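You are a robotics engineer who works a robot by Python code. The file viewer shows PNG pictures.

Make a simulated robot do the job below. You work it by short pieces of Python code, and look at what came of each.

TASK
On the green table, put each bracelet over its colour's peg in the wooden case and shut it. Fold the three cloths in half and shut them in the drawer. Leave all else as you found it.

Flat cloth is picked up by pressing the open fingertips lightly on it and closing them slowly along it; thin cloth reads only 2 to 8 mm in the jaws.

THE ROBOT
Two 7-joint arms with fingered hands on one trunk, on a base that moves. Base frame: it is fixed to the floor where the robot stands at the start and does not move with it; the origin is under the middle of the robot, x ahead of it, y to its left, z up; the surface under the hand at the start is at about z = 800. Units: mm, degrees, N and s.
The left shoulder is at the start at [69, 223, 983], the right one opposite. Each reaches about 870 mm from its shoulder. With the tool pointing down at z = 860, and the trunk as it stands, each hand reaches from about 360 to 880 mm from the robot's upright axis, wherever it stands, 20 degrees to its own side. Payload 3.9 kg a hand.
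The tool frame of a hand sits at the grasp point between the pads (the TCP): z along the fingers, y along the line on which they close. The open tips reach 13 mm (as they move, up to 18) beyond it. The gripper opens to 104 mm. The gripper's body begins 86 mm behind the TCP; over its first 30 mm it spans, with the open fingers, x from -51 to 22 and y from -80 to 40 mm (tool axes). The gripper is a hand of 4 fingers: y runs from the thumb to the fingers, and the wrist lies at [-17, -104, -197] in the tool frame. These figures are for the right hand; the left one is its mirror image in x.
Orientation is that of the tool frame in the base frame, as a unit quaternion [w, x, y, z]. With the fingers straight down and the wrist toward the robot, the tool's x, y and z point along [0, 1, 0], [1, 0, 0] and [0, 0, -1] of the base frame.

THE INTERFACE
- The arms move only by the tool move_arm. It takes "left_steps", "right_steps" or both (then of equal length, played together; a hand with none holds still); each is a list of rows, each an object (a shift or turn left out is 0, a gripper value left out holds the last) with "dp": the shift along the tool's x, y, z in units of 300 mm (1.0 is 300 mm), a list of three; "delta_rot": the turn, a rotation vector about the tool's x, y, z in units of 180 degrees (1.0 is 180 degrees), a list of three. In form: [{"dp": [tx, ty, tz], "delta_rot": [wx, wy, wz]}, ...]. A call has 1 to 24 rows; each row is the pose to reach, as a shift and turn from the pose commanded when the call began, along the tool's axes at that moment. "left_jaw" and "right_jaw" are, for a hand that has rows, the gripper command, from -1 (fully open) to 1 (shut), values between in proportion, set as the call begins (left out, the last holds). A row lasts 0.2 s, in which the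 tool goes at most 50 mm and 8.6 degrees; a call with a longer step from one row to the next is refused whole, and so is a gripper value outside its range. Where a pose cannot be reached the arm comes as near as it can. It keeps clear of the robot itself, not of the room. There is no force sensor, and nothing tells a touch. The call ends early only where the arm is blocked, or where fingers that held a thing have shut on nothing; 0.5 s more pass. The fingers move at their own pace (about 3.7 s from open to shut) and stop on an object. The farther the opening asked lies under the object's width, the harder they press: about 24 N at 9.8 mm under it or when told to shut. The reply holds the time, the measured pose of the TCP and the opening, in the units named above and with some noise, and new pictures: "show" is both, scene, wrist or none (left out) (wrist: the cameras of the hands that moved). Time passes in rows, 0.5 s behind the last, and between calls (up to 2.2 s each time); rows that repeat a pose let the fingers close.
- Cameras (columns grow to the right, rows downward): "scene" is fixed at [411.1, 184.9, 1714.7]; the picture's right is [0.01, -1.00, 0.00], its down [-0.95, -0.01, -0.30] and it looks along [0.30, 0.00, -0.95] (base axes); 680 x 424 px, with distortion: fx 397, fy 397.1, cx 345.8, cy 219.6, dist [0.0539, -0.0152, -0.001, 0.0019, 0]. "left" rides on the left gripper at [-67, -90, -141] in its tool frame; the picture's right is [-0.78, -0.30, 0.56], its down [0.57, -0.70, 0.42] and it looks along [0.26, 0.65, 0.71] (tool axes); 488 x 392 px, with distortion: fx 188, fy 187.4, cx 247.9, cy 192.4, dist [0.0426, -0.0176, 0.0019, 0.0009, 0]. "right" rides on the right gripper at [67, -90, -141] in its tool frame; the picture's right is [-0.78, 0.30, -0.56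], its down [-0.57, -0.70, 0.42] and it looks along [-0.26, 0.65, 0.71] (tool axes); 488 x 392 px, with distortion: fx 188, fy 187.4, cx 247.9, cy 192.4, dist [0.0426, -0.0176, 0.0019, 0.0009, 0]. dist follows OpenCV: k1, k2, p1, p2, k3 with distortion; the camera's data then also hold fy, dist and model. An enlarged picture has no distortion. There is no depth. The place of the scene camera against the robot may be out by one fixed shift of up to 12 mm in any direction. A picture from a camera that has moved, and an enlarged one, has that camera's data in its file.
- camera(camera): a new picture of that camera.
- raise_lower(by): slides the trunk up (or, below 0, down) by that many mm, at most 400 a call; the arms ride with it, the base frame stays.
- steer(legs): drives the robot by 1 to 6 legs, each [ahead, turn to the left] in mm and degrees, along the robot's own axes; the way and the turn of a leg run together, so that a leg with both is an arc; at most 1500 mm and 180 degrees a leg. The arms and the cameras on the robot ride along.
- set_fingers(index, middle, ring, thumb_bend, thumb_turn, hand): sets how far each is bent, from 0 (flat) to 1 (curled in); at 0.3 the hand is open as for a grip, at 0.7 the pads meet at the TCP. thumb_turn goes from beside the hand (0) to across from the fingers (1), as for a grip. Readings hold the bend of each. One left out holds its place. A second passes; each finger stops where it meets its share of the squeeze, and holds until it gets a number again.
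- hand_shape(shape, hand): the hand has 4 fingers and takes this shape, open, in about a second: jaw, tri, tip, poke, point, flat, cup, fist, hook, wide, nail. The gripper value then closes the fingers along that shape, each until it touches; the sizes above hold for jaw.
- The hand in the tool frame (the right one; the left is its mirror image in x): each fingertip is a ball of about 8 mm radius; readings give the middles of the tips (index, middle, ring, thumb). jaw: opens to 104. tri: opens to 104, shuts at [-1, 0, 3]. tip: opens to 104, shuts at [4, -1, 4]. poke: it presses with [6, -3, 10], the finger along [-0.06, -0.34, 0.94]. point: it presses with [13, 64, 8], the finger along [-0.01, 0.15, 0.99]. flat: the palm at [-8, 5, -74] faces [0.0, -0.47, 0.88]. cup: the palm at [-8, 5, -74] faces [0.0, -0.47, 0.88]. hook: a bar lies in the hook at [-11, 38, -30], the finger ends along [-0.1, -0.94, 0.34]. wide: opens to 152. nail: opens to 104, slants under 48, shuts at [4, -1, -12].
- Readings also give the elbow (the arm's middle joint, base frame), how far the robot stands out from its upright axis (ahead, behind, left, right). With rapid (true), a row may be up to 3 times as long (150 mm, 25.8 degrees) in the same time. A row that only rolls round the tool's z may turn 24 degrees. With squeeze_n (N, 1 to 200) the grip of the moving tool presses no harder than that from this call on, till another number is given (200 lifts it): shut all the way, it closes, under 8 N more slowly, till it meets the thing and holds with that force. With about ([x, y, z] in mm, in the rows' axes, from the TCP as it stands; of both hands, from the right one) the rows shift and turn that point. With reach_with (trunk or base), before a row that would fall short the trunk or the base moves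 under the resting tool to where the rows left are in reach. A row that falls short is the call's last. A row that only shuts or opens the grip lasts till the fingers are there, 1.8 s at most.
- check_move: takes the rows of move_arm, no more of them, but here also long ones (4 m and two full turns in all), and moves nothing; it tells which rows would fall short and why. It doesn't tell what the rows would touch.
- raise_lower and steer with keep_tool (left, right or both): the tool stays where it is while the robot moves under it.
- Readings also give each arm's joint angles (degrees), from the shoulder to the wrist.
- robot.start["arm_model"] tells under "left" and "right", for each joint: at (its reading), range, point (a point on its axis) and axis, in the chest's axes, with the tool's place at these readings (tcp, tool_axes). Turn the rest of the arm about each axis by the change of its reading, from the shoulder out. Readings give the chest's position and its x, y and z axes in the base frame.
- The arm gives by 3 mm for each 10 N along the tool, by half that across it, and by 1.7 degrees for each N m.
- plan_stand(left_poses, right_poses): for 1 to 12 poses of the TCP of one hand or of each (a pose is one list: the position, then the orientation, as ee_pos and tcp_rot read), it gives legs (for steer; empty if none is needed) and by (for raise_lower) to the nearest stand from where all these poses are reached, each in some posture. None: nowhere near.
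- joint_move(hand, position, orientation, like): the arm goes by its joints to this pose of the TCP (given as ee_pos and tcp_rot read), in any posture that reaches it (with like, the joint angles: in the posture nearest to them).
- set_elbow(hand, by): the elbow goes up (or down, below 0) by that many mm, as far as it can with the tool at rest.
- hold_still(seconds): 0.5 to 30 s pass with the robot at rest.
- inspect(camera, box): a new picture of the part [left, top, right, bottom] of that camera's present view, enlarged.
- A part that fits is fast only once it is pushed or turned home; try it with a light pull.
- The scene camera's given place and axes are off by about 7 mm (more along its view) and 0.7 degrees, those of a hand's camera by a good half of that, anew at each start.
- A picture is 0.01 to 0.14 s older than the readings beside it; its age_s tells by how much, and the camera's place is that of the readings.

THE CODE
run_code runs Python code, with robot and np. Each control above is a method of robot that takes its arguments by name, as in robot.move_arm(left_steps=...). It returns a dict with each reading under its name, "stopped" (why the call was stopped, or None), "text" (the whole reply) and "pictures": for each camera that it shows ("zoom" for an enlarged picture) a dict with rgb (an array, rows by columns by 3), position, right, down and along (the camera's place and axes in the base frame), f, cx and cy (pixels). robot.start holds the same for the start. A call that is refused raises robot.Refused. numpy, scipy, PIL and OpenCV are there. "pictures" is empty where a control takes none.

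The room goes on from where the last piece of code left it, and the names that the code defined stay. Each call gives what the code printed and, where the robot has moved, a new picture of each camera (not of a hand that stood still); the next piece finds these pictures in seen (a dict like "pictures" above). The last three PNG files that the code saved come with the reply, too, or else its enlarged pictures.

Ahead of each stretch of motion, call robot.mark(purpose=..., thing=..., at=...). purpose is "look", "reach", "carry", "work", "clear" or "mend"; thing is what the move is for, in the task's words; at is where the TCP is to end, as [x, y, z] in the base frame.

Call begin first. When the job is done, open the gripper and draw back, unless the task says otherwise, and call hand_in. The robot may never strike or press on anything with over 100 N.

Request:
begin()

```text
The code runs in /workdir/runs/start0.
time: 0.0
left_ee_pos: [435.2, 395.5, 943.2]
left_tcp_rot: [0.001, 0.708, 0.706, 0.002]
left_grip_width: 103.7
left_shape: jaw
left_bend: [0.3, 0.3, 0.3, 0.3, 0.98]
left_fingertips: [[-11.2, 59.5, 3.0], [11.1, 60.5, 3.9], [34.7, 60.4, -0.6], [-0.9, -60.1, 0.4]]
left_joint angles: [-2.7, 70.3, 38.4, 133.8, 77.4, -98.0, 29.8]
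left_elbow: [85.1, 502.1, 902.9]
right_ee_pos: [503.6, 9.9, 840.6]
right_tcp_rot: [0.002, 0.707, 0.707, -0.001]
right_grip_width: 103.7
right_shape: jaw
right_bend: [0.3, 0.3, 0.3, 0.3, 0.98]
right_fingertips: [[12.1, 58.9, 2.4], [-10.7, 60.2, 3.0], [-33.7, 59.6, -0.6], [-0.1, -60.2, 1.1]]
right_joint angles: [80.5, 47.6, -59.2, 109.9, -121.7, 91.7, -105.4]
right_elbow: [352.0, -344.9, 1010.0]
trunk travel left (down, up): [-436.0, 504.0]
robot x, y, heading: [1.5, 1.2, 0.1]
stands out: [580.0, 240.0, 580.0, 410.0]
chest position: [0.1, 0.1, 983.3]
chest axes: [[1.0, 0.0, -0.0001], [0.0, 1.0, -0.0001], [0.0001, 0.0001, 1.0]]
at 0 s; pictures: scene, right, left
```

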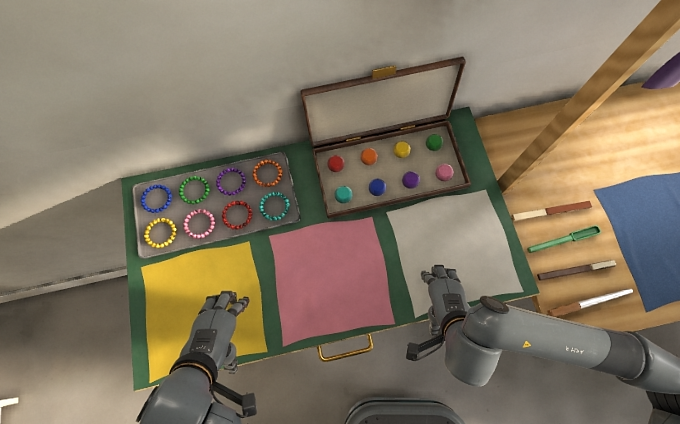

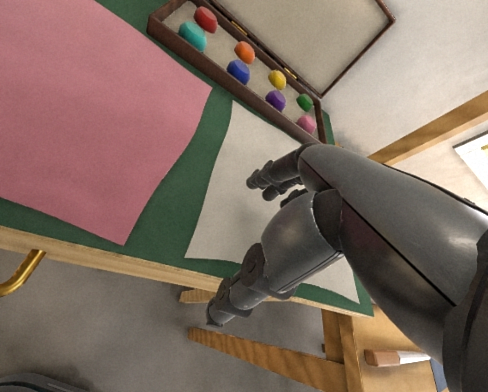

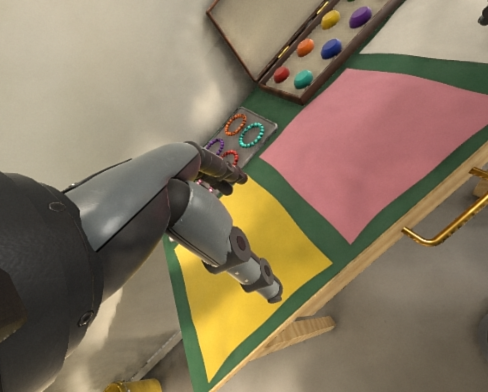

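```python
import numpy as np, cv2, json
from PIL import Image
print(robot.start.keys())
for k,v in robot.start['pictures'].items():
    print(k, {a:(b if a!='rgb' else b.shape) for a,b in v.items()})
print(json.dumps(robot.start['arm_model'], default=str))
z1=robot.inspect(camera='scene', box=[120,140,310,270])
z2=robot.inspect(camera='scene', box=[290,45,490,230])
z3=robot.inspect(camera='scene', box=[110,150,560,424])
for z in (z1,z2,z3):
    p=z['pictures']['zoom']; print({a:(b if a!='rgb' else b.shape) for a,b in p.items()})
```

```text
dict_keys(['stopped', 'text', 'time', 'left_ee_pos', 'left_tcp_rot', 'left_grip_width', 'left_shape', 'left_bend', 'left_fingertips', 'left_joint angles', 'left_elbow', 'right_ee_pos', 'right_tcp_rot', 'right_grip_width', 'right_shape', 'right_bend', 'right_fingertips', 'right_joint angles', 'right_elbow', 'trunk travel left (down, up)', 'robot x, y, heading', 'stands out', 'chest position', 'chest axes', 'pictures', 'arm_model'])
scene {'position': array([ 411.1,  184.9, 1714.7]), 'right': array([ 0.0063, -1.    ,  0.    ]), 'down': array([-0.9545, -0.006 , -0.2982]), 'along': array([ 0.2982,  0.0019, -0.9545]), 'f': 397.0, 'cx': 345.8, 'cy': 219.6, 'fy': 397.1, 'dist': array([ 0.0539, -0.0152, -0.001 ,  0.0019,  0.    ]), 'model': 'radial', 'age_s': 0.047, 'rgb': (424, 680, 3)}
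right {'position': array([413.6,  77.5, 981.3]), 'right': array([ 0.2959, -0.7734,  0.5606]), 'down': array([-0.7017, -0.5743, -0.4219]), 'along': array([ 0.6482, -0.2686, -0.7125]), 'f': 188.0, 'cx': 247.9, 'cy': 192.4, 'fy': 187.4, 'dist': array([ 0.0426, -0.0176,  0.0019,  0.0009,  0.    ]), 'model': 'radial', 'age_s': 0.05, 'rgb': (392, 488, 3)}
left {'position': array([ 344.3,  327.7, 1083.2]), 'right': array([-0.2969, -0.7744, -0.5588]), 'down': array([-0.6996,  0.5747, -0.4245]), 'along': array([ 0.6499,  0.2648, -0.7124]), 'f': 188.0, 'cx': 247.9, 'cy': 192.4, 'fy': 187.4, 'dist': array([ 0.0426, -0.0176,  0.0019,  0.0009,  0.    ]), 'model': 'radial', 'age_s': 0.043, 'rgb': (392, 488, 3)}
{"left": {"at": [-2.67, 70.32, 38.41, 133.82, 77.45, -97.98, 29.75], "range": [[-66.0, 170.0], [-23.0, 147.0], [-147.0, 147.0], [2.0, 144.0], [-164.0, 164.0], [-115.0, 115.0], [-172.0, 172.0]], "point": [[69.9, 153.4, 0.1], [68.9, 222.9, 0.1], [66.5, 304.6, -29.0], [84.9, 501.7, -80.7], [166.4, 472.7, -7.9], [330.0, 411.8, 156.5], [363.2, 411.9, 112.7]], "axis": [[0.0, -0.9553, -0.2956], [0.9989, 0.0137, -0.0443], [0.0279, -0.9414, 0.3361], [0.5916, -0.2555, -0.7647], [-0.6006, 0.493, -0.6294], [-0.3964, -0.8673, -0.3011], [-0.6042, -0.0005, 0.7968]], "slides": [false, false, false, false, false, false, false], "tcp": [435.0, 395.2, -39.8], "tool_axes": [[0.0011, 1.0, 0.0014], [1.0, -0.0011, 0.003], [0.003, 0.0014, -1.0]]}, "right": {"at": [80.54, 47.59, -59.18, 109.9, -121.65, 91.75, -105.36], "range": [[-66.0, 170.0], [-23.0, 147.0], [-147.0, 147.0], [2.0, 144.0], [-164.0, 164.0], [-115.0, 115.0], [-172.0, 172.0]], "point": [[69.9, -153.7, 0.1], [90.1, -218.1, 16.5], [163.9, -263.7, 17.7], [351.4, -345.1, 26.4], [401.5, -246.1, 48.3], [398.8, -6.4, 54.0], [431.9, -6.6, 10.2]],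 "axis": [[0.0, -0.9554, 0.2954], [-0.1642, -0.2914, -0.9424], [0.8508, -0.5253, 0.0142], [-0.1147, -0.1594, 0.9805], [0.1926, 0.9647, 0.1794], [-0.7693, 0.262, -0.5827], [0.603, -0.0037, -0.7978]], "slides": [false, false, false, false, false, false, false], "tcp": [503.5, 9.5, -142.4], "tool_axes": [[-0.0003, 1.0, -0.0048], [1.0, 0.0003, 0.0014], [0.0014, -0.0048, -1.0]]}}
{'position': array([ 411.1,  184.9, 1714.7]), 'right': array([ 0.0063, -1.    ,  0.    ]), 'down': array([-0.9545, -0.006 , -0.2982]), 'along': array([ 0.2982,  0.0019, -0.9545]), 'f': 1295.3, 'cx': 761.9, 'cy': 258.9, 'age_s': 0.047, 'rgb': (423, 680, 3)}
{'position': array([ 411.1,  184.9, 1714.7]), 'right': array([ 0.0063, -1.    ,  0.    ]), 'down': array([-0.9545, -0.006 , -0.2982]), 'along': array([ 0.2982,  0.0019, -0.9545]), 'f': 918.4, 'cx': 239.1, 'cy': 399.2, 'age_s': 0.047, 'rgb': (423, 680, 3)}
{'position': array([ 411.1,  184.9, 1714.7]), 'right': array([ 0.0063, -1.    ,  0.    ]), 'down': array([-0.9545, -0.006 , -0.2982]), 'along': array([ 0.2982,  0.0019, -0.9545]), 'f': 609.6, 'cx': 356.9, 'cy': 109.8, 'age_s': 0.047, 'rgb': (423, 680, 3)}
at 0 s; pictures: 002_zoom.png, 003_zoom.png, 004_zoom.png
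```

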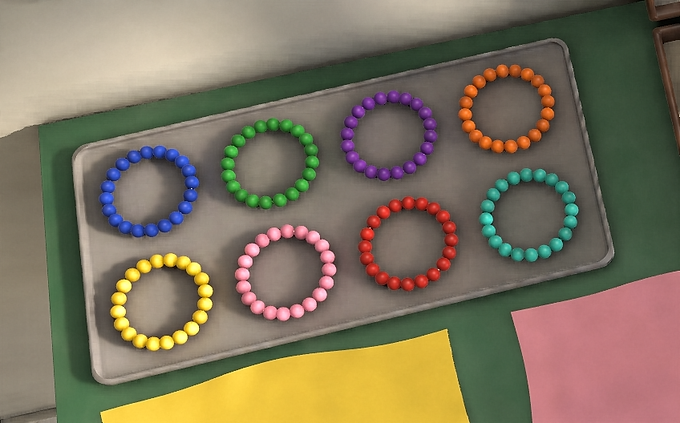

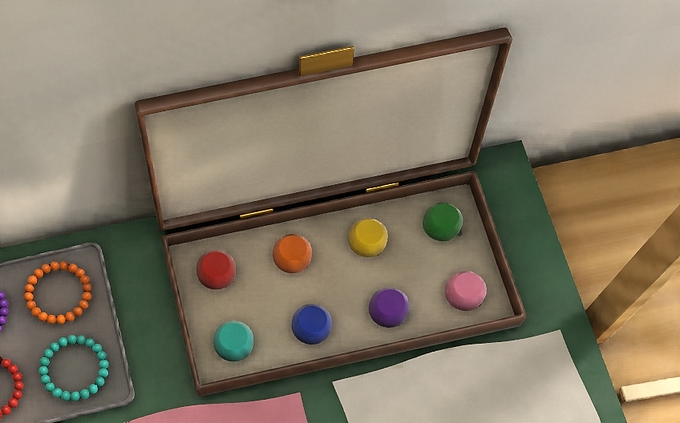

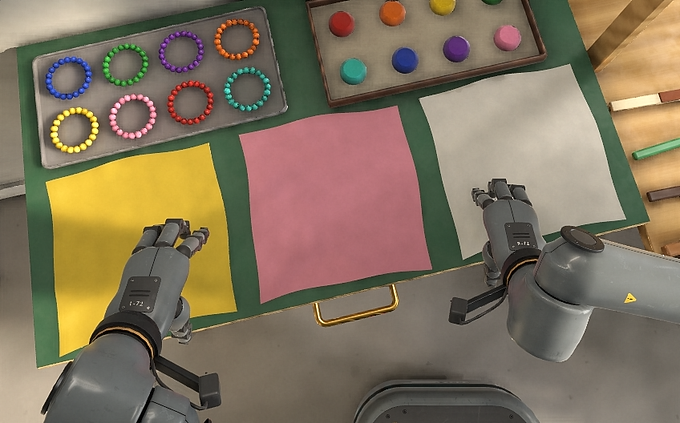

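```python
from scipy.spatial.transform import Rotation as Rot
from scipy.optimize import least_squares
import os
def K(p): 
    return np.array([[p['f'],0,p['cx']],[0,p.get('fy',p['f']),p['cy']],[0,0,1.]])
def Rc(p): return np.stack([p['right'],p['down'],p['along']],1)
def ray(p,u,v):
    d=p.get('dist',None)
    if d is not None and np.any(d):
        x=cv2.undistortPoints(np.array([[[u,v]]],float),K(p),np.array(d))[0,0]
    else:
        x=np.array([(u-p['cx'])/p['f'],(v-p['cy'])/p.get('fy',p['f'])])
    r=Rc(p)@np.array([x[0],x[1],1.]); return np.array(p['position'],float), r/np.linalg.norm(r)
def hit(p,u,v,z):
    o,r=ray(p,u,v); return o+r*(z-o[2])/r[2]
def proj(p,P):
    P=np.atleast_2d(np.array(P,float)); c=(P-p['position'])@Rc(p)
    d=p.get('dist',None); d=np.zeros(5) if d is None else np.array(d,float)
    return cv2.projectPoints(c,np.zeros(3),np.zeros(3),K(p),d)[0][:,0,:]
def tri(obs):
    A=np.zeros((3,3));b=np.zeros(3);rs=[]
    for p,u,v in obs:
        o,r=ray(p,u,v); M=np.eye(3)-np.outer(r,r); A+=M;b+=M@o; rs.append((o,M))
    X=np.linalg.solve(A,b); return X,[round(float(np.linalg.norm(M@(X-o))),1) for o,M in rs]
def zoom(cam,box):
    return robot.inspect(camera=cam,box=[int(b) for b in box])['pictures']['zoom']
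def save(img,name):
    Image.fromarray(np.ascontiguousarray(img).astype(np.uint8)).save(name)
np.set_printoptions(precision=1,suppress=True,linewidth=160)
S0=robot.start['pictures']
Z_tray=z1['pictures']['zoom'];Z_case=z2['pictures']['zoom'];Z_cl=z3['pictures']['zoom']
zr1=zoom('right',[130,0,400,170])
zl1=zoom('left',[180,0,400,190])
zl2=zoom('left',[310,130,488,290])
for z in (zr1,zl1,zl2): print(z['rgb'].shape,z['f'],z['cx'],z['cy'])
```

```text
(392, 488, 3) 345.9 214.1 382.9
(392, 488, 3) 393.0 159.0 396.6
(392, 488, 3) 464.7 -121.3 153.7
at 0 s; pictures: 005_zoom.png, 006_zoom.png, 007_zoom.png
```

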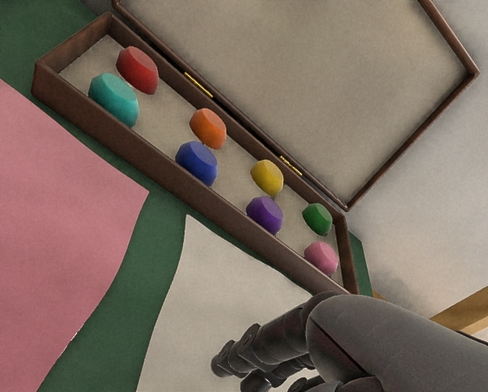

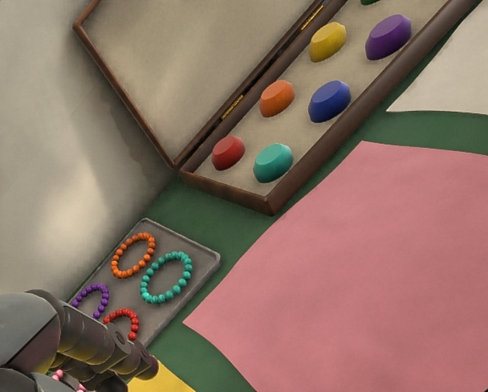

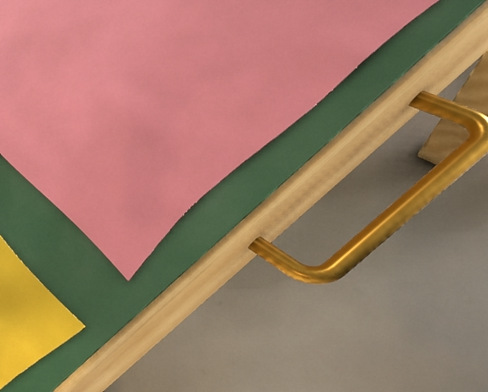

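```python
zr2=zoom('right',[140,0,260,100])
zr3=zoom('right',[230,50,350,150])
zr4=zoom('right',[0,190,220,330])
for z in (zr2,zr3,zr4): print(z['rgb'].shape,z['f'],z['cx'],z['cy'])
```

```text
(392, 488, 3) 751.1 432.4 757.0
(392, 488, 3) 745.9 79.5 558.9
(392, 488, 3) 418.9 548.9 47.3
at 0 s; pictures: 008_zoom.png, 009_zoom.png, 010_zoom.png
```

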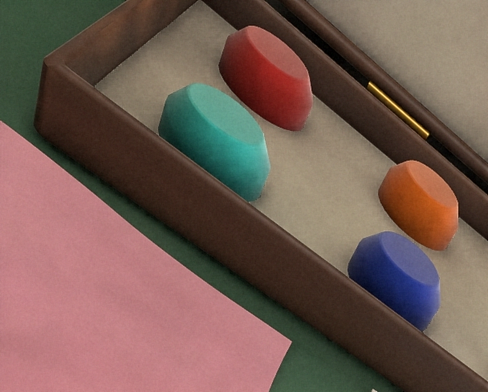

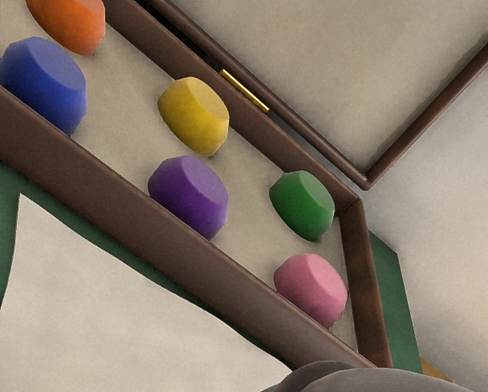

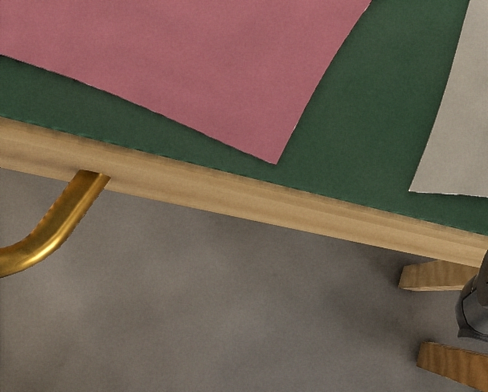

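```python
zs1=zoom('scene',[305,130,405,222])
zs2=zoom('scene',[350,50,480,140])
zs3=zoom('scene',[260,300,410,380])
for z in (zs1,zs2,zs3): print(z['rgb'].shape,z['f'],z['cx'],z['cy'])
```

```text
(423, 680, 3) 1833.6 297.7 412.3
(423, 680, 3) 1889.3 14.3 798.3
(423, 680, 3) 1805.6 389.3 -332.8
at 0 s; pictures: 011_zoom.png, 012_zoom.png, 013_zoom.png
```

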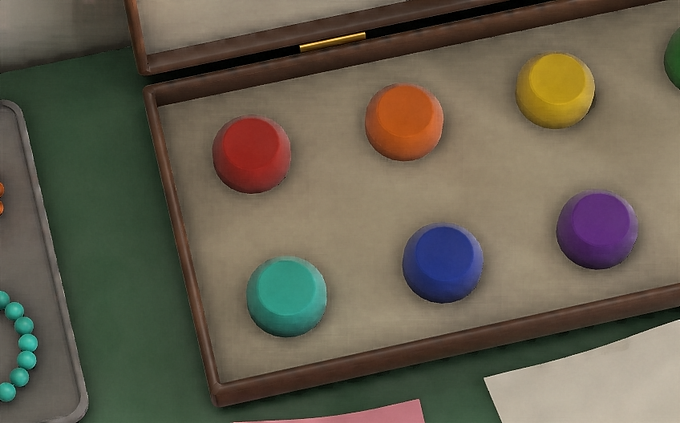

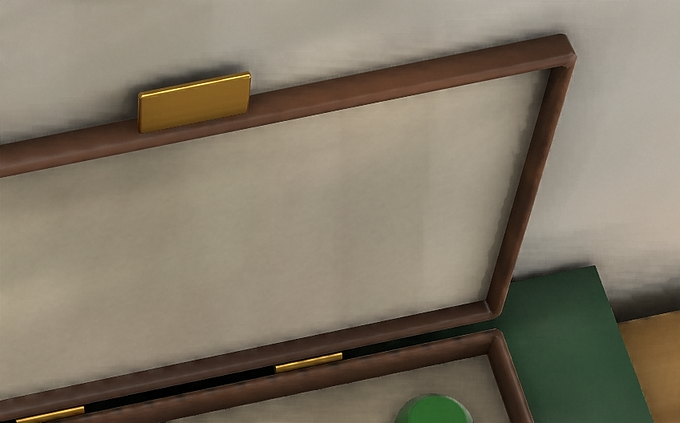

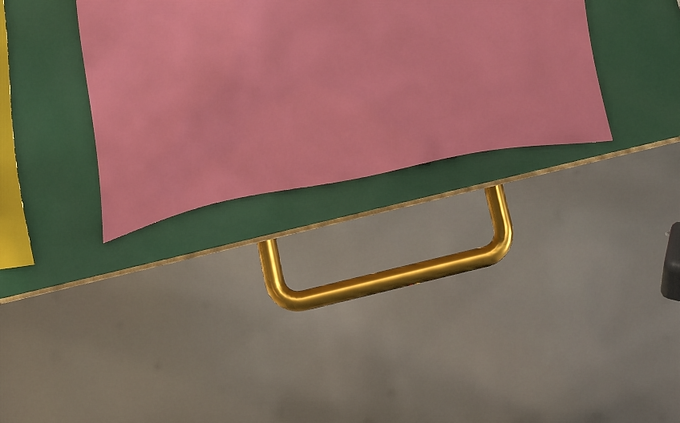

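```python
obs={
'pinkNL':[(zs3,103.5,242.5),(zl2,129,281)],
'pinkNR':[(zs3,612,140.5),(zr4,276,164.5),],
'yelNR':[(zs3,34,264.5),(zl2,86,326)],
'pinkFR':[(zs1,419,400),(zr2,292,342),(zl1,362,141.5)],
'pinkFL':[(Z_tray,511.5,311.5),(zl1,183,322.5)],
'whiteFL':[(zs1,484,377.5),(zr3,20,193.5),(zl1,387,111)],
'teal':[(zs1,286,285),(zr2,224,116),(zl1,273,155)],
'red':[(zs1,251,142),(zr2,273,56),(zl1,227,145)],
'orange':[(zs1,405,110),(zr2,430,185),(zl1,277,90)],
'blue':[(zs1,443,251),(zr2,406,258),(zl1,331,92)],
'yellow':[(zs1,557,79),(zr3,207,100),(zl1,329,31)],
'purple':[(zs1,599,219),(zr3,201,179),(zl1,392,26)],
'green':[(Z_case,444,216),(zr3,314,191)],
'pink':[(Z_case,468,286),(zr3,324,277)],
'caseNLtop':[(zs1,215,396),(zr2,47,60),(zl1,268,201)],
'caseFLtop':[(zs1,147,88),(zl1,180,172)],
'caseFRtop':[(zs2,497,331),(zr3,360,198)],
'lidTR':[(zs2,574,56),(zr1,478,72)],
'lidTL':[(Z_case,137,112),(zl1,76,27)],
'lidBR':[(zs2,499,316),(zr3,367,188)],
'hingeL':[(zs1,333,42),(zr2,398,109),(zl1,233,106)],
'hingeR':[(zs2,309,362),(zr3,245,90),(zl1,313,17)],
'handleL':[(zs3,283,298),(zl2,318,274)],
'handleR':[(zs3,501,250),(zl2,483,124)],
'trayNR':[(Z_tray,611,262),(zl1,220,258)],
'trayFR':[(Z_tray,565,41),(zl1,145,219)],
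'tealB':[(Z_tray,529,215),(zl1,166,278)],
'orangeB':[(Z_tray,506,108),(zl1,133,255)],
}
for k,o in obs.items(): print(k,*tri(o))
```

```text
pinkNL [408.1 323.6 830.2] [6.0, 6.0]
pinkNR [449.1  83.4 834.3] [4.9, 4.9]
yelNR [396.8 351.  849.5] [4.5, 4.5]
pinkFR [702.6 131.1 808.9] [7.4, 3.3, 4.5]
pinkFL [651.9 369.2 814.1] [2.6, 2.6]
whiteFL [715.   97.  809.3] [7.3, 3.7, 3.8]
teal [752.3 198.7 833.5] [6.2, 5.3, 2.0]
red [832.6 217.3 833.9] [5.8, 5.6, 1.3]
orange [853.1 136.3 833.7] [5.6, 5.1, 2.7]
blue [773.1 117.9 832.8] [6.1, 5.4, 2.7]
yellow [873.   54.4 834. ] [4.8, 4.3, 2.9]
purple [793.1  36.  832.3] [5.7, 5.3, 3.5]
green [891.7 -26.8 837.4] [3.9, 3.9]
pink [811.4 -46.9 836.2] [4.2, 4.2]
caseNLtop [693.6 234.6 833.2] [6.3, 3.6, 3.0]
caseFLtop [870.6 271.4 828. ] [2.9, 2.9]
caseFRtop [945.1 -62.4 837.7] [3.7, 3.7]
lidTR [ 973.9  -54.2 1017.1] [4.1, 4.1]
lidTL [ 903.6  280.9 1003.3] [1.1, 1.1]
lidBR [950.8 -62.4 843.1] [3.9, 3.9]
hingeL [892.7 174.8 836. ] [5.8, 4.0, 2.3]
hingeR [927.8  38.9 834.7] [5.7, 4.2, 3.9]
handleL [385.2 242.9 740.9] [7.9, 7.9]
handleR [411.3 131.4 735.3] [10.0, 10.0]
trayNR [689.1 300.1 818.5] [4.2, 4.2]
trayFR [867.5 342.2 814.3] [3.0, 3.0]
tealB [723.8 359.8 819.1] [2.4, 2.4]
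orangeB [808.4 381.1 819.8] [1.5, 1.5]
at 0 s; pictures: none, as the robot has not moved
```

```python
def camname(p):
    return p['cam']
for z in (Z_tray,Z_case,Z_cl,zs1,zs2,zs3,S0['scene']): z['cam']='scene'
for z in (zr1,zr2,zr3,zr4,S0['right']): z['cam']='right'
for z in (zl1,zl2,S0['left']): z['cam']='left'
_zoom=zoom
def zoom(cam,box):
    p=robot.inspect(camera=cam,box=[int(b) for b in box])['pictures']['zoom']; p['cam']=cam; return p
CORR={c:np.zeros(6) for c in ('scene','left','right')}
def corr(p,C=None):
    c=(C or CORR)[p['cam']]; R=Rc(p)
    U,_,Vt=np.linalg.svd(R); R=U@Vt
    q={k:v for k,v in p.items()}
    q['position']=np.array(p['position'])+R@c[:3]
    R2=R@Rot.from_rotvec(np.radians(c[3:])).as_matrix()
    q['right'],q['down'],q['along']=R2.T
    return q
groups={'table':['pinkNL','pinkNR','yelNR','pinkFR','pinkFL','whiteFL'],
 'peg':['teal','red','orange','blue','yellow','purple','green','pink'],
 'casetop':['caseNLtop','caseFLtop','caseFRtop'],'lid':['lidTR','lidTL'],'hinge':['hingeL','hingeR'],'handle':['handleL','handleR'],'tray':['trayNR','trayFR'],'br':['tealB','orangeB']}
def BA(obs,groups,ztab=None):
    names=list(obs); X0=np.array([tri(obs[k])[0] for k in names])
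    def unpack(x):
        C={'scene':x[:6],'left':x[6:12],'right':x[12:18]}; return C,x[18:].reshape(-1,3)
    def res(x):
        C,X=unpack(x); r=[]
        r+=list(C['scene']/[7,7,9,.45,.45,.45]); r+=list(C['left']/[3,3,3,.35,.35,.35]); r+=list(C['right']/[3,3,3,.35,.35,.35])
        cache={}
        for k,P in zip(names,X):
            for p,u,v in obs[k]:
                if id(p) not in cache: cache[id(p)]=corr(p,C)
                q=cache[id(p)]; c=(P-q['position'])@Rc(q)
                if 'dist' in q: e=proj(q,P)[0]-[u,v]
                else: e=np.array([c[0]/c[2]*q['f']+q['cx']-u,c[1]/c[2]*q['f']+q['cy']-v])
                r+=list(e/1.3)
        for g,ks in groups.items():
            zz=np.array([X[names.index(k),2] for k in ks]); r+=list((zz-zz.mean())/(1.0 if g=='table' else 0.5))
            if g=='table' and ztab is not None: r.append((zz.mean()-ztab[0])/ztab[1])
        return np.array(r)
    s=least_squares(res,np.r_[np.zeros(18),X0.ravel()],loss='soft_l1')
    C,X=unpack(s.x); return C,dict(zip(names,X)),s
C,PT,s=BA(obs,groups)
print(s.cost); 
with np.printoptions(precision=2): print(C)
for k in PT: print(k,PT[k],tri([(corr(p,C),u,v) for p,u,v in obs[k]])[1])
```

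```text
38.03051738281728
{'scene': array([-3.43,  4.21, 10.16,  0.42, -0.21,  0.46]), 'left': array([-0.82,  1.53, -7.53, -0.41,  0.03, -0.01]), 'right': array([ 1.43, -1.02, 11.45, -0.1 , -0.49,  0.56])}
pinkNL [411.6 329.3 805.3] [0.0, 0.0]
pinkNR [458.3  86.4 805.2] [0.0, 0.0]
yelNR [401.8 361.6 805.4] [0.1, 0.1]
pinkFR [705.  130.9 805. ] [0.8, 0.7, 1.1]
pinkFL [658.7 374.3 805.3] [0.6, 0.6]
whiteFL [716.8  97.4 805.6] [0.3, 0.1, 0.4]
teal [758.6 199.7 828.3] [1.5, 1.1, 2.1]
red [839.6 218.1 828.1] [1.1, 1.3, 1.6]
orange [858.3 136.7 828.4] [1.1, 0.8, 1.7]
blue [777.4 118.7 828.4] [1.8, 1.3, 2.6]
yellow [876.3  54.7 828.6] [1.4, 0.1, 1.5]
purple [795.3  37.4 828.5] [1.7, 1.3, 2.7]
green [895.4 -25.9 828.3] [0.4, 0.4]
pink [813.5 -44.6 828.3] [0.1, 0.1]
caseNLtop [700.1 234.9 827.6] [0.3, 0.9, 0.7]
caseFLtop [872.3 273.9 827.5] [0.8, 0.8]
caseFRtop [949.4 -61.7 827.6] [0.3, 0.3]
lidTR [ 978.7  -55.6 1005.4] [0.0, 0.0]
lidTL [ 902.   283.3 1005.2] [0.2, 0.2]
lidBR [955.  -61.7 833. ] [0.1, 0.1]
hingeL [898.3 174.5 829.9] [0.5, 0.5, 0.8]
hingeR [930.   38.9 829.8] [0.2, 0.5, 0.5]
handleL [385.  247.1 743.6] [0.3, 0.3]
handleR [412.  138.1 743.5] [2.2, 2.2]
trayNR [694.1 303.2 812. ] [1.2, 1.2]
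trayFR [871.3 344.9 811.9] [1.7, 1.7]
tealB [729.2 364.  814.1] [0.6, 0.6]
orangeB [814.6 385.7 814.1] [0.4, 0.4]
at 0 s; pictures: none, as the robot has not moved
```

```python
CORR=C
sc=corr(S0['scene'])
for n,(u,v) in dict(tFL=(122,179),tFR=(469,107),tNL=(134,390),tNR=(538,291)).items(): print(n,hit(sc,u,v,802))
zc=corr(Z_cl)
a=hit(zc,37,367,802);b=hit(zc,649,219,802); print(a,b,np.degrees(np.arctan2(*(b-a)[[1,0]]))+90,np.linalg.norm(b-a))
TH=np.radians(12.9); U=np.array([np.cos(TH),np.sin(TH),0]);V=np.array([-np.sin(TH),np.cos(TH),0]);Zv=np.array([0,0,1.])
O=(a+b)/2;O[2]=0;print('O',O)
def T(P): P=np.array(P,float); return np.stack([(P-O)@U,(P-O)@V,P[...,2]],-1)
def W(u,v,z): return O+u*U+v*V+z*Zv
for k in PT: print(k,T(PT[k]))
print('robot',T([0,0,0]))
zt=corr(Z_tray)
BR0=dict(blue=(149,191),green=(269,163),purple=(389,136),orange=(506,108),yellow=(161,302),pink=(285,272),red=(408,244),teal=(529,215))
for k,(u,v) in BR0.items(): P=hit(zt,u,v,813); print(k,P,T(P))
print(hit(zt,100,191,813)-hit(zt,198,191,813))
for n,(u,v) in dict(yFL=(46,182),yFR=(209,143),yNL=(60,356),yNR=(237,311),pFL=(239,135),pFR=(398,106),pNL=(260,303),pNR=(431,269),wFL=(419,98),wFR=(570,64),wNL=(463,259),wNR=(626,219)).items(): print(n,T(hit(zc,u,v,804)))
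for n,(u,v) in dict(tFL=(122,179),tFR=(469,107),tNL=(134,390),tNR=(538,291)).items(): print(n,T(hit(sc,u,v,802)))
for z in (0,200,300,400): print(z,hit(sc,405,400,z),hit(sc,347,415,z),hit(sc,465,418,z))
im=cv2.resize(S0['scene']['rgb'],None,fx=2,fy=2,interpolation=cv2.INTER_CUBIC); save(im,'a.png')
zs4=zoom('scene',[440,0,680,424]); save(zs4['rgb'],'b.png')
zl3=zoom('left',[60,230,488,392]); save(zl3['rgb'],'c.png')
```

```text
tFL [804.  740.3 802. ]
tFR [1004.1 -124.9  802. ]
tNL [329.5 632.7 802. ]
tNR [ 531.6 -232.3  802. ]
[329.4 632.8 802. ] [ 530.2 -234.2  802. ] 13.038093571928087 889.912141141699
O [429.8 199.3   0. ]
pinkNL [ 11.3 130.8 805.3]
pinkNR [   2.6 -116.5  805.2]
yelNR [  9.  164.4 805.4]
pinkFR [ 253.  -128.1  805. ]
pinkFL [262.2 119.4 805.3]
whiteFL [ 257.  -163.5  805.6]
teal [320.6 -73.  828.3]
red [403.7 -73.2 828.1]
orange [ 403.7 -156.7  828.4]
blue [ 320.9 -156.2  828.4]
yellow [ 403.  -240.6  828.6]
purple [ 320.1 -239.5  828.5]
green [ 403.6 -323.5  828.3]
pink [ 319.6 -323.4  828.3]
caseNLtop [271.5 -25.7 827.6]
caseFLtop [448.  -26.1 827.5]
caseFRtop [ 448.2 -370.4  827.6]
lidTR [ 478.2 -371.1 1005.4]
lidTL [ 479.1  -23.5 1005.2]
lidBR [ 453.7 -371.7  833. ]
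hingeL [ 451.2 -128.8  829.9]
hingeR [ 451.7 -268.   829.8]
handleL [-33.   56.6 743.6]
handleR [-31.  -55.7 743.5]
trayNR [280.8  42.2 812. ]
trayFR [462.8  43.4 811.9]
tealB [328.6  93.6 814.1]
orangeB [416.7  95.7 814.1]
robot [-463.4  -98.3    0. ]
blue [749.1 645.1 813. ] [410.8 363.3 813. ]
green [771.  559.1 813. ] [413.  274.5 813. ]
purple [792.5 471.8 813. ] [414.4 184.7 813. ]
orange [815.  385.8 813. ] [417.1  95.8 813. ]
yellow [664.1 624.2 813. ] [323.2 361.9 813. ]
pink [686.4 537.7 813. ] [325.7 272.5 813. ]
red [707.5 450.6 813. ] [326.8 182.9 813. ]
teal [729.6 363.8 813. ] [329.   93.4 813. ]
[ 0.2 72.4  0. ]
yFL [254.9 413.6 804. ]
yFR [259.6 166.2 804. ]
yNL [  6.  412.1 804. ]
yNR [  9.6 164.7 804. ]
pFL [261.8 119.5 804. ]
pFR [ 252.3 -129.   804. ]
pNL [ 12.9 131.3 804. ]
pNR [   3.9 -115.3  804. ]
wFL [ 257.6 -164.1  804. ]
wFR [ 258.8 -411.5  804. ]
wNL [   7.  -163.6  804. ]
wNR [   8.5 -411.3  804. ]
tFL [485.5 443.8 802. ]
tFR [ 487.4 -444.2  802. ]
tNL [ -1.  444.9 802. ]
tNR [   2.9 -443.4  802. ]
0 [217.9 -31.2   0. ] [164.7 194.7   0. ] [ 158.  -256.3    0. ]
200 [240.5  -5.4 200. ] [193.5 193.9 200. ] [ 187.6 -204.1  200. ]
300 [251.8   7.4 300. ] [207.9 193.6 300. ] [ 202.4 -178.   300. ]
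400 [263.   20.3 400. ] [222.3 193.2 400. ] [ 217.2 -151.9  400. ]
at 0 s; pictures: a.png, b.png, c.png
```

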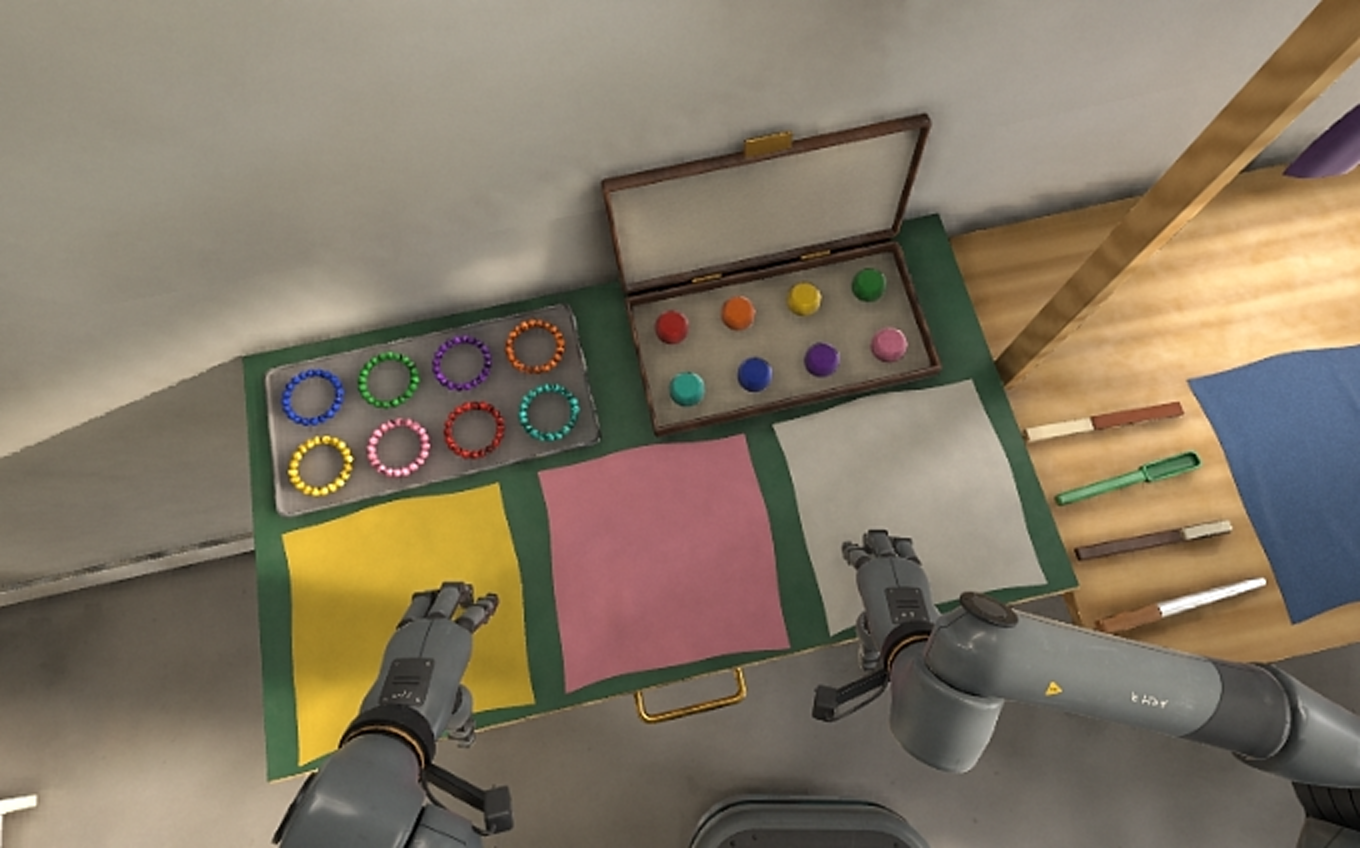

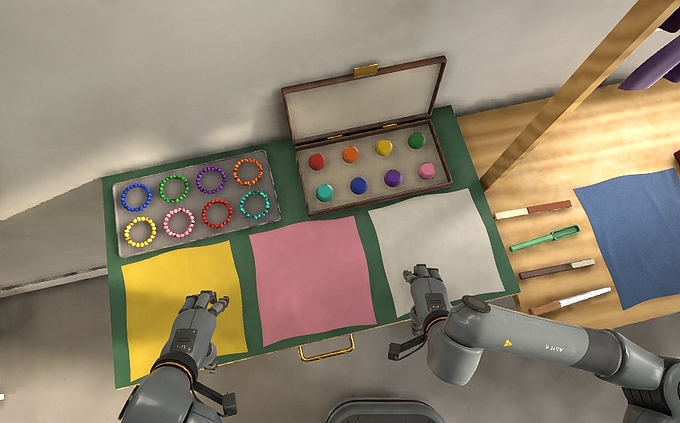

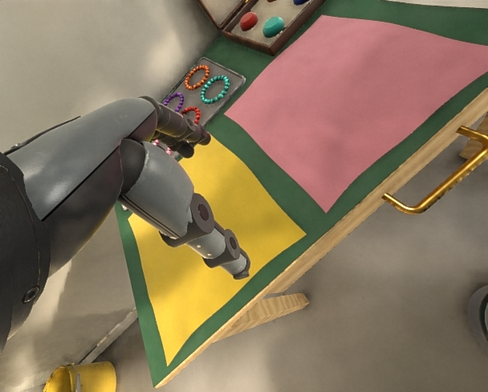

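```python
zb1=zoom('scene',[205,155,305,235]); save(zb1['rgb'],'a.png')
zb2=zoom('scene',[130,172,230,255]); save(zb2['rgb'],'b.png')
zb3=zoom('left',[210,100,290,165]); save(zb3['rgb'],'c.png')
```

```text
at 0 s; pictures: a.png, b.png, c.png
```

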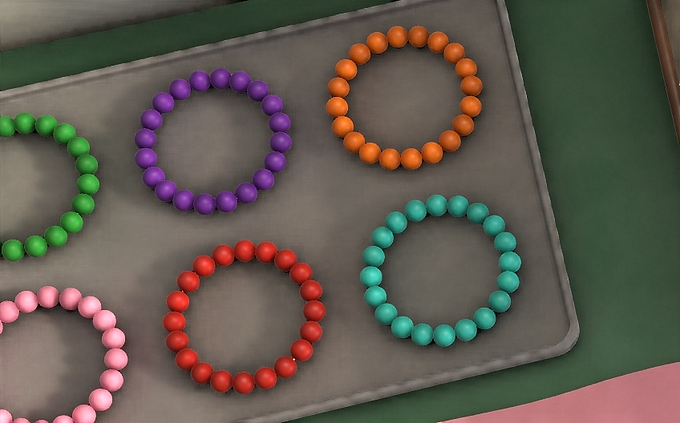

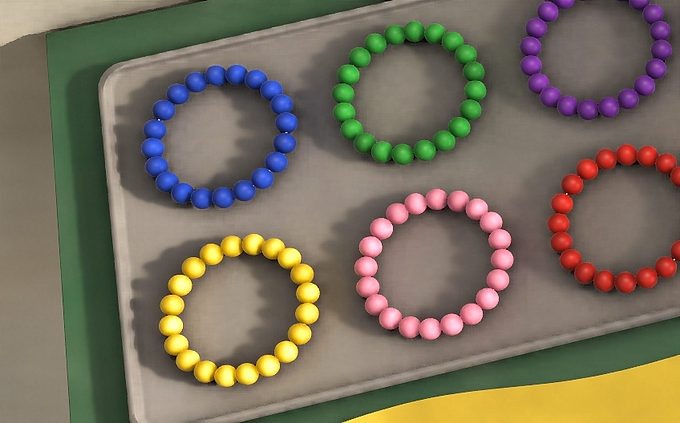

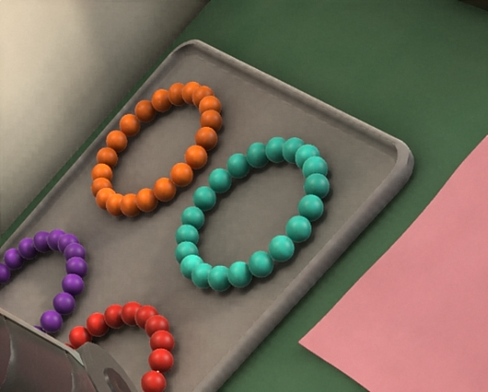

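```python
q=corr(zb1)
B=dict(teal=[(436,205),(457,206),(478,213),(495,226),(505,242),(510,261),(508,280),(499,300),(485,318),(466,330),(444,335),(421,334),(401,327),(385,313),(376,295),(372,276),(374,257),(382,237),(396,221),(415,210)],
red=[(245,251),(266,252),(285,258),(300,272),(310,290),(314,310),(311,330),(302,350),(286,368),(265,378),(243,382),(221,380),(201,373),(186,358),(178,340),(175,321),(178,301),(188,281),(204,265),(224,255)],
orange=[(398,37),(418,36),(437,42),(454,53),(466,68),(470,86),(470,106),(463,125),(450,141),(431,153),(411,159),(390,158),(370,153),(353,142),(342,126),(337,106),(338,88),(346,68),(359,53),(378,42)])
for k,b in B.items():
    P=T(np.array([hit(q,u,v,813) for u,v in b]))[:,:2]; c=P.mean(0)
    print(k,c,'\n r',np.linalg.norm(P-c,axis=1),'\n d',np.linalg.norm(P-np.roll(P,1,0),axis=1))
AM=robot.start['arm_model']
def fk(hand,q):
    m=AM[hand]; R=np.eye(3); t=np.zeros(3); pts=[];axs=[]
    for i in range(7):
        p=np.array(m['point'][i]); a=np.array(m['axis'][i]); a=a/np.linalg.norm(a)
        pts.append(R@p+t); axs.append(R@a)
        Ri=cv2.Rodrigues(a*np.radians(q[i]-m['at'][i]))[0]
        t=R@(p-Ri@p)+t; R=R@Ri
    return R@np.array(m['tcp'])+t, R@np.array(m['tool_axes']).T, np.array(pts), np.array(axs)
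def ik(hand,P,R,q0,iters=80,margin=3):
    q=np.array(q0,float); rg=np.array(AM[hand]['range']); lo=rg[:,0]+margin; hi=rg[:,1]-margin
    for it in range(iters):
        p,Rr,pts,axs=fk(hand,q)
        e=np.r_[P-p,200*Rot.from_matrix(R@Rr.T).as_rotvec()]
        if np.linalg.norm(e)<0.3: break
        J=np.vstack([np.cross(axs,p-pts).T,200*axs.T])
        free=np.ones(7,bool)
        for _ in range(3):
            Jf=J*free
            dq=Jf.T@np.linalg.solve(Jf@Jf.T+100*np.eye(6),e); dq=np.degrees(dq)
            s=min(1,15/max(1e-6,np.abs(dq).max())); dq*=s
            bad=((q+dq<lo)|(q+dq>hi))&free
            if not bad.any(): break
            q=np.where(bad,np.clip(q+dq,lo,hi),q); free&=~bad
        q=np.clip(q+dq*free,lo,hi)
    return q,float(np.linalg.norm(e))
def Rtool(yaw,pitch=0,roll=0):
    # yaw about vertical relative to the table; pitch>0: fingers point forward (toward tool y); roll about tool y
    a=TH+np.radians(yaw); y=np.array([np.cos(a),np.sin(a),0]); z=np.array([0,0,-1.]); x=np.cross(y,z)
    R=np.stack([x,y,z],1)
    return R@Rot.from_euler('y',roll,degrees=True).as_matrix()@Rot.from_euler('x',-pitch,degrees=True).as_matrix()
def to_chest(stand,P,R):
    u,v,h,zc=stand; a=TH+np.radians(h); Rb=Rot.from_euler('z',a).as_matrix(); o=W(u,v,zc)
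    return Rb.T@(P-o),Rb.T@R
print(Rtool(-12.9),Rtool(0,20)[:,2])
PEG={k:T(PT[k])[:2] for k in groups['peg']}
BRC={k:T(hit(zt,u,v,813))[:2] for k,(u,v) in BR0.items()}
def pinchpos(c,yaw,z,r=31):
    return W(c[0]-r*np.cos(np.radians(yaw)),c[1]-r*np.sin(np.radians(yaw)),z)
for stand in [(-330,-60,0,1030),(-330,-60,-13,1030),(-330,-60,-25,1030),(-300,-60,-13,1030),(-330,0,-25,1030),(-330,0,-35,1030),(-350,-60,-35,1030)]:
    out=[]
    for name,c,yaw,z in [('blue',BRC['blue'],-45,818),('blue+45',BRC['blue'],35,818),('green',BRC['green'],-50,818),('Pgreen',PEG['green'],-45,835),('Ppink',PEG['pink'],-45,835)]:
        P,R=to_chest(stand,pinchpos(c,yaw,z),Rtool(yaw)); q_,e=ik('left',P,R,AM['left']['at'])
        out.append((name,round(e),int(q_[3])))
    print(stand,out)
```

```text
teal [329.7  93.6] 
 r [31.1 30.9 31.2 31.4 31.3 31.5 31.2 30.9 31.6 31.7 31.4 31.5 31.8 31.5 30.7 30.7 30.8 31.3 31.5 31.3] 
 d [ 9.7  9.6 10.3 10.2  9.2  9.5  9.1 10.1 10.3  9.9 10.  10.3  9.7 10.   9.7  9.3  9.1 10.1  9.7  9.9]
red [327.8 182.9] 
 r [30.7 31.1 31.7 31.2 31.  31.2 31.2 31.6 32.1 31.5 31.1 31.1 31.7 31.3 30.8 30.8 31.  31.3 31.3 31. ] 
 d [ 9.5  9.5  9.3  9.9 10.   9.8  9.4  9.9 10.6 10.1  9.8  9.9  9.7 10.1  9.5  9.2  9.5 10.2 10.   9.8]
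orange [417.   95.6] 
 r [30.8 31.3 31.  31.2 31.5 30.7 31.1 31.4 31.6 31.4 31.5 30.9 31.3 31.6 31.3 31.1 31.2 31.5 31.6 31.2] 
 d [ 9.5  9.3  9.6 10.   9.7  9.4 10.1  9.9  9.7 10.3  9.5  9.7  9.7  9.8  9.8 10.5  9.1 10.6  9.4 10.2]
[[ 0.  1.  0.]
 [ 1.  0.  0.]
 [ 0.  0. -1.]] [ 0.3  0.1 -0.9]
(-330, -60, 0, 1030) [('blue', 3, 23), ('blue+45', 0, 78), ('green', 0, 48), ('Pgreen', 26, 22), ('Ppink', 279, 128)]
(-330, -60, -13, 1030) [('blue', 0, 49), ('blue+45', 0, 89), ('green', 0, 65), ('Pgreen', 0, 50), ('Ppink', 0, 80)]
(-330, -60, -25, 1030) [('blue', 0, 56), ('blue+45', 0, 94), ('green', 0, 72), ('Pgreen', 0, 73), ('Ppink', 0, 94)]
(-300, -60, -13, 1030) [('blue', 0, 63), ('blue+45', 0, 97), ('green', 0, 76), ('Pgreen', 0, 63), ('Ppink', 0, 87)]
(-330, 0, -25, 1030) [('blue', 0, 72), ('blue+45', 0, 100), ('green', 0, 82), ('Pgreen', 0, 57), ('Ppink', 0, 82)]
(-330, 0, -35, 1030) [('blue', 0, 73), ('blue+45', 0, 103), ('green', 0, 85), ('Pgreen', 0, 74), ('Ppink', 0, 94)]
(-350, -60, -35, 1030) [('blue', 0, 47), ('blue+45', 0, 92), ('green', 0, 68), ('Pgreen', 0, 80), ('Ppink', 0, 101)]
at 0 s; pictures: none, as the robot has not moved
```

```python
from scipy.spatial.transform import Slerp, RotationSpline
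from scipy.interpolate import PchipInterpolator, CubicSpline
def q2R(q): return Rot.from_quat([q[1],q[2],q[3],q[0]]).as_matrix()
def R2q(R): x,y,z,w=Rot.from_matrix(R).as_quat(); return [w,x,y,z]
ST={'last':robot.start}; CMD={}
def meas(h,r=None):
    r=r or ST['last']; return np.array(r[h+'_ee_pos'],float),q2R(r[h+'_tcp_rot'])
def sync(hs=('left','right')):
    for h in hs: CMD[h]=meas(h)
def note(r):
    ST['last']=r
    for k,p in r.get('pictures',{}).items():
        if k!='zoom': p['cam']=k
    return r
def ypr(R):
    R0=Rtool(0); a=Rot.from_matrix(R0.T@R).as_euler('ZYX',degrees=True); return np.array([-a[0],-a[2],a[1]])
def status(hs=('left','right')):
    r=ST['last']
    print('t',r['time'],'stopped',r['stopped'],'base',T([*r['robot x, y, heading'][:2],0])[:2],round(r['robot x, y, heading'][2]-np.degrees(TH),1),'chest z',r['chest position'][2])
    for h in hs:
        P,R=meas(h); print(' ',h,'T',T(P),'ypr',ypr(R),'w',r[h+'_grip_width'],'err',P-CMD[h][0],'elbow',T(r[h+'_elbow']),'q',np.array(r[h+'_joint angles']))
def tips(h,r=None):
    r=r or ST['last']; P,R=meas(h,r); return np.array(r[h+'_fingertips'])@R.T+P
sync()
robot.mark(purpose='reach',thing='bracelets',at=[585,395,1043])
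r=note(robot.raise_lower(by=100)); print(r['text'][:300])
r=note(robot.steer(legs=[[150,0]])); sync(); print(r['text']); status()
```

```text
time: 1.8
left_ee_pos: [435.8, 395.8, 1042.8]
left_tcp_rot: [0.001, 0.708, 0.706, 0.001]
left_grip_width: 103.7
left_shape: jaw
left_bend: [0.3, 0.3, 0.3, 0.3, 0.98]
left_fingertips: [[-11.2, 59.5, 3.0], [11.1, 60.5, 3.9], [34.7, 60.4, -0.6], [-0.9, -60.1, 0.4]]
left_joint angles: [-2.6, 70.3, 38.4,
time: 3.8
left_ee_pos: [585.7, 396.7, 1044.0]
left_tcp_rot: [0.001, 0.707, 0.708, 0.002]
left_grip_width: 103.7
left_shape: jaw
left_bend: [0.3, 0.3, 0.3, 0.3, 0.98]
left_fingertips: [[-11.2, 59.5, 3.0], [11.1, 60.5, 3.9], [34.7, 60.4, -0.6], [-0.9, -60.1, 0.4]]
left_joint angles: [-2.5, 70.3, 38.4, 133.8, 77.5, -98.1, 29.8]
left_elbow: [235.9, 502.0, 1002.1]
right_ee_pos: [655.3, 11.4, 941.0]
right_tcp_rot: [0.002, 0.706, 0.708, -0.001]
right_grip_width: 103.7
right_shape: jaw
right_bend: [0.3, 0.3, 0.3, 0.3, 0.98]
right_fingertips: [[12.1, 58.9, 2.4], [-10.7, 60.2, 3.0], [-35.1, 59.7, -0.9], [-0.1, -60.2, 1.1]]
right_joint angles: [80.6, 47.6, -59.2, 109.8, -121.6, 91.7, -105.4]
right_elbow: [504.9, -343.9, 1109.1]
trunk travel left (down, up): [-536.0, 404.0]
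robot x, y, heading: [152.0, 1.3, 0.1]
stands out: [580.0, 240.0, 580.0, 410.0]
chest position: [151.6, 0.1, 1083.0]
chest axes: [[1.0, 0.0027, 0.0006], [-0.0027, 1.0, -0.0001], [-0.0006, 0.0001, 1.0]]
t 3.8 stopped None base [-315. -131.] -12.8 chest z 1083.0
  left T [ 196.   157.6 1044. ] ypr [-12.8   0.2   0.1] w 103.7 err [0. 0. 0.] elbow [-121.4  338.3 1002.1] q [ -2.5  70.3  38.4 133.8  77.5 -98.1  29.8]
  right T [ 177.9 -233.5  941. ] ypr [-12.7   0.1  -0.2] w 103.7 err [0. 0. 0.] elbow [ -48.1 -546.3 1109.1] q [  80.6   47.6  -59.2  109.8 -121.6   91.7 -105.4]
at 4 s; pictures: scene, right, left
```

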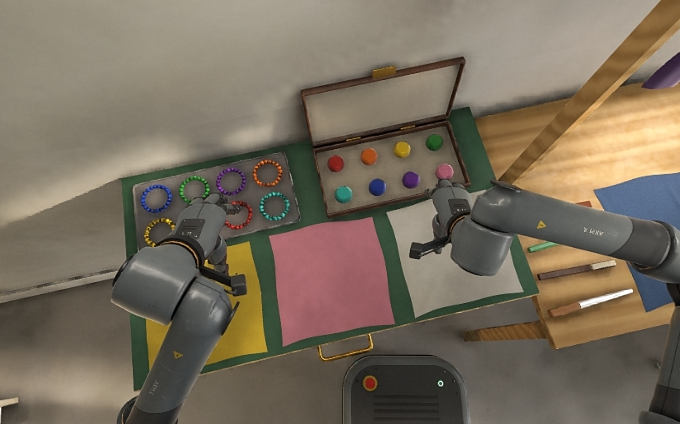

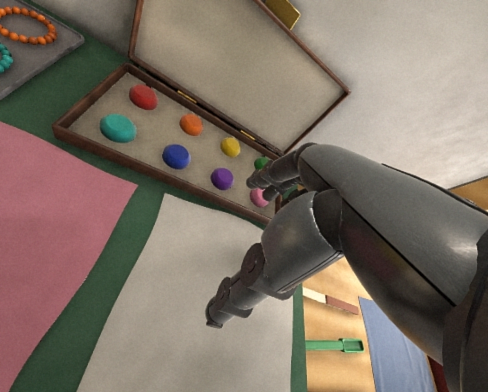

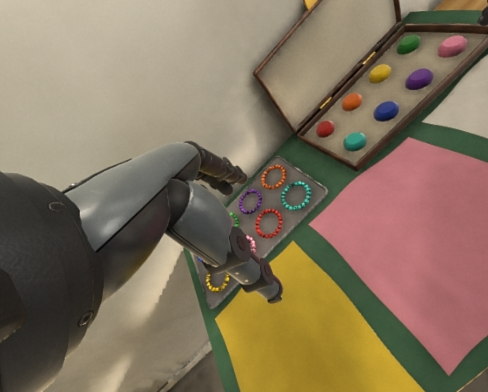

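```python
zl4=zoom('left',[225,130,365,260]); save(zl4['rgb'],'a.png')
zl5=zoom('left',[290,10,488,180]); save(zl5['rgb'],'b.png')
zr5=zoom('right',[40,50,290,230]); save(zr5['rgb'],'c.png')
for p in (zl4,zl5,zr5):
    q=corr(p); print(p['cam'])
    for k in PT:
        uv=proj(q,PT[k])[0]
        if 0<uv[0]<488 and 0<uv[1]<392: print('  ',k,uv)
```

```text
left
   pinkFL [288.4 285.2]
   teal [421.3  27.8]
   caseNLtop [430.2 110.5]
   caseFLtop [255.7  15. ]
   trayNR [347.9 187.2]
   trayFR [196.8  77.1]
   tealB [249.7 199.2]
   orangeB [183.3 142.7]
left
   pinkFR [281.6 297.3]
   whiteFL [309.8 263.8]
   teal [161.  299.7]
   red [ 95.6 271.2]
   orange [154.4 210.8]
   blue [229.7 231.4]
   yellow [217.  147.3]
   purple [303.4 159.5]
   green [280.4  82. ]
   pink [381.4  83.3]
   caseNLtop [167.7 361.4]
   caseFLtop [ 37.4 290.1]
   caseFRtop [271.7  46.4]
   lidBR [267.5  40.2]
   hingeL [100.5 219.5]
   hingeR [194.5 121.2]
right
   pinkFR [189.7 285.5]
   whiteFL [241.8 300.2]
   teal [154.4 163.4]
   red [204.2 103.5]
   orange [298.1 157.8]
   blue [268.6 219.4]
   yellow [375.8 203.3]
   purple [359.7 265.1]
   green [440.1 240.4]
   pink [434.8 302.7]
   caseNLtop [ 23.7 171.3]
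   caseFLtop [168.7  44.3]
   caseFRtop [472.2 231.9]
   lidBR [476.1 226.8]
   hingeL [285.2 111.6]
   hingeR [404.4 185.8]
at 4 s; pictures: a.png, b.png, c.png
```

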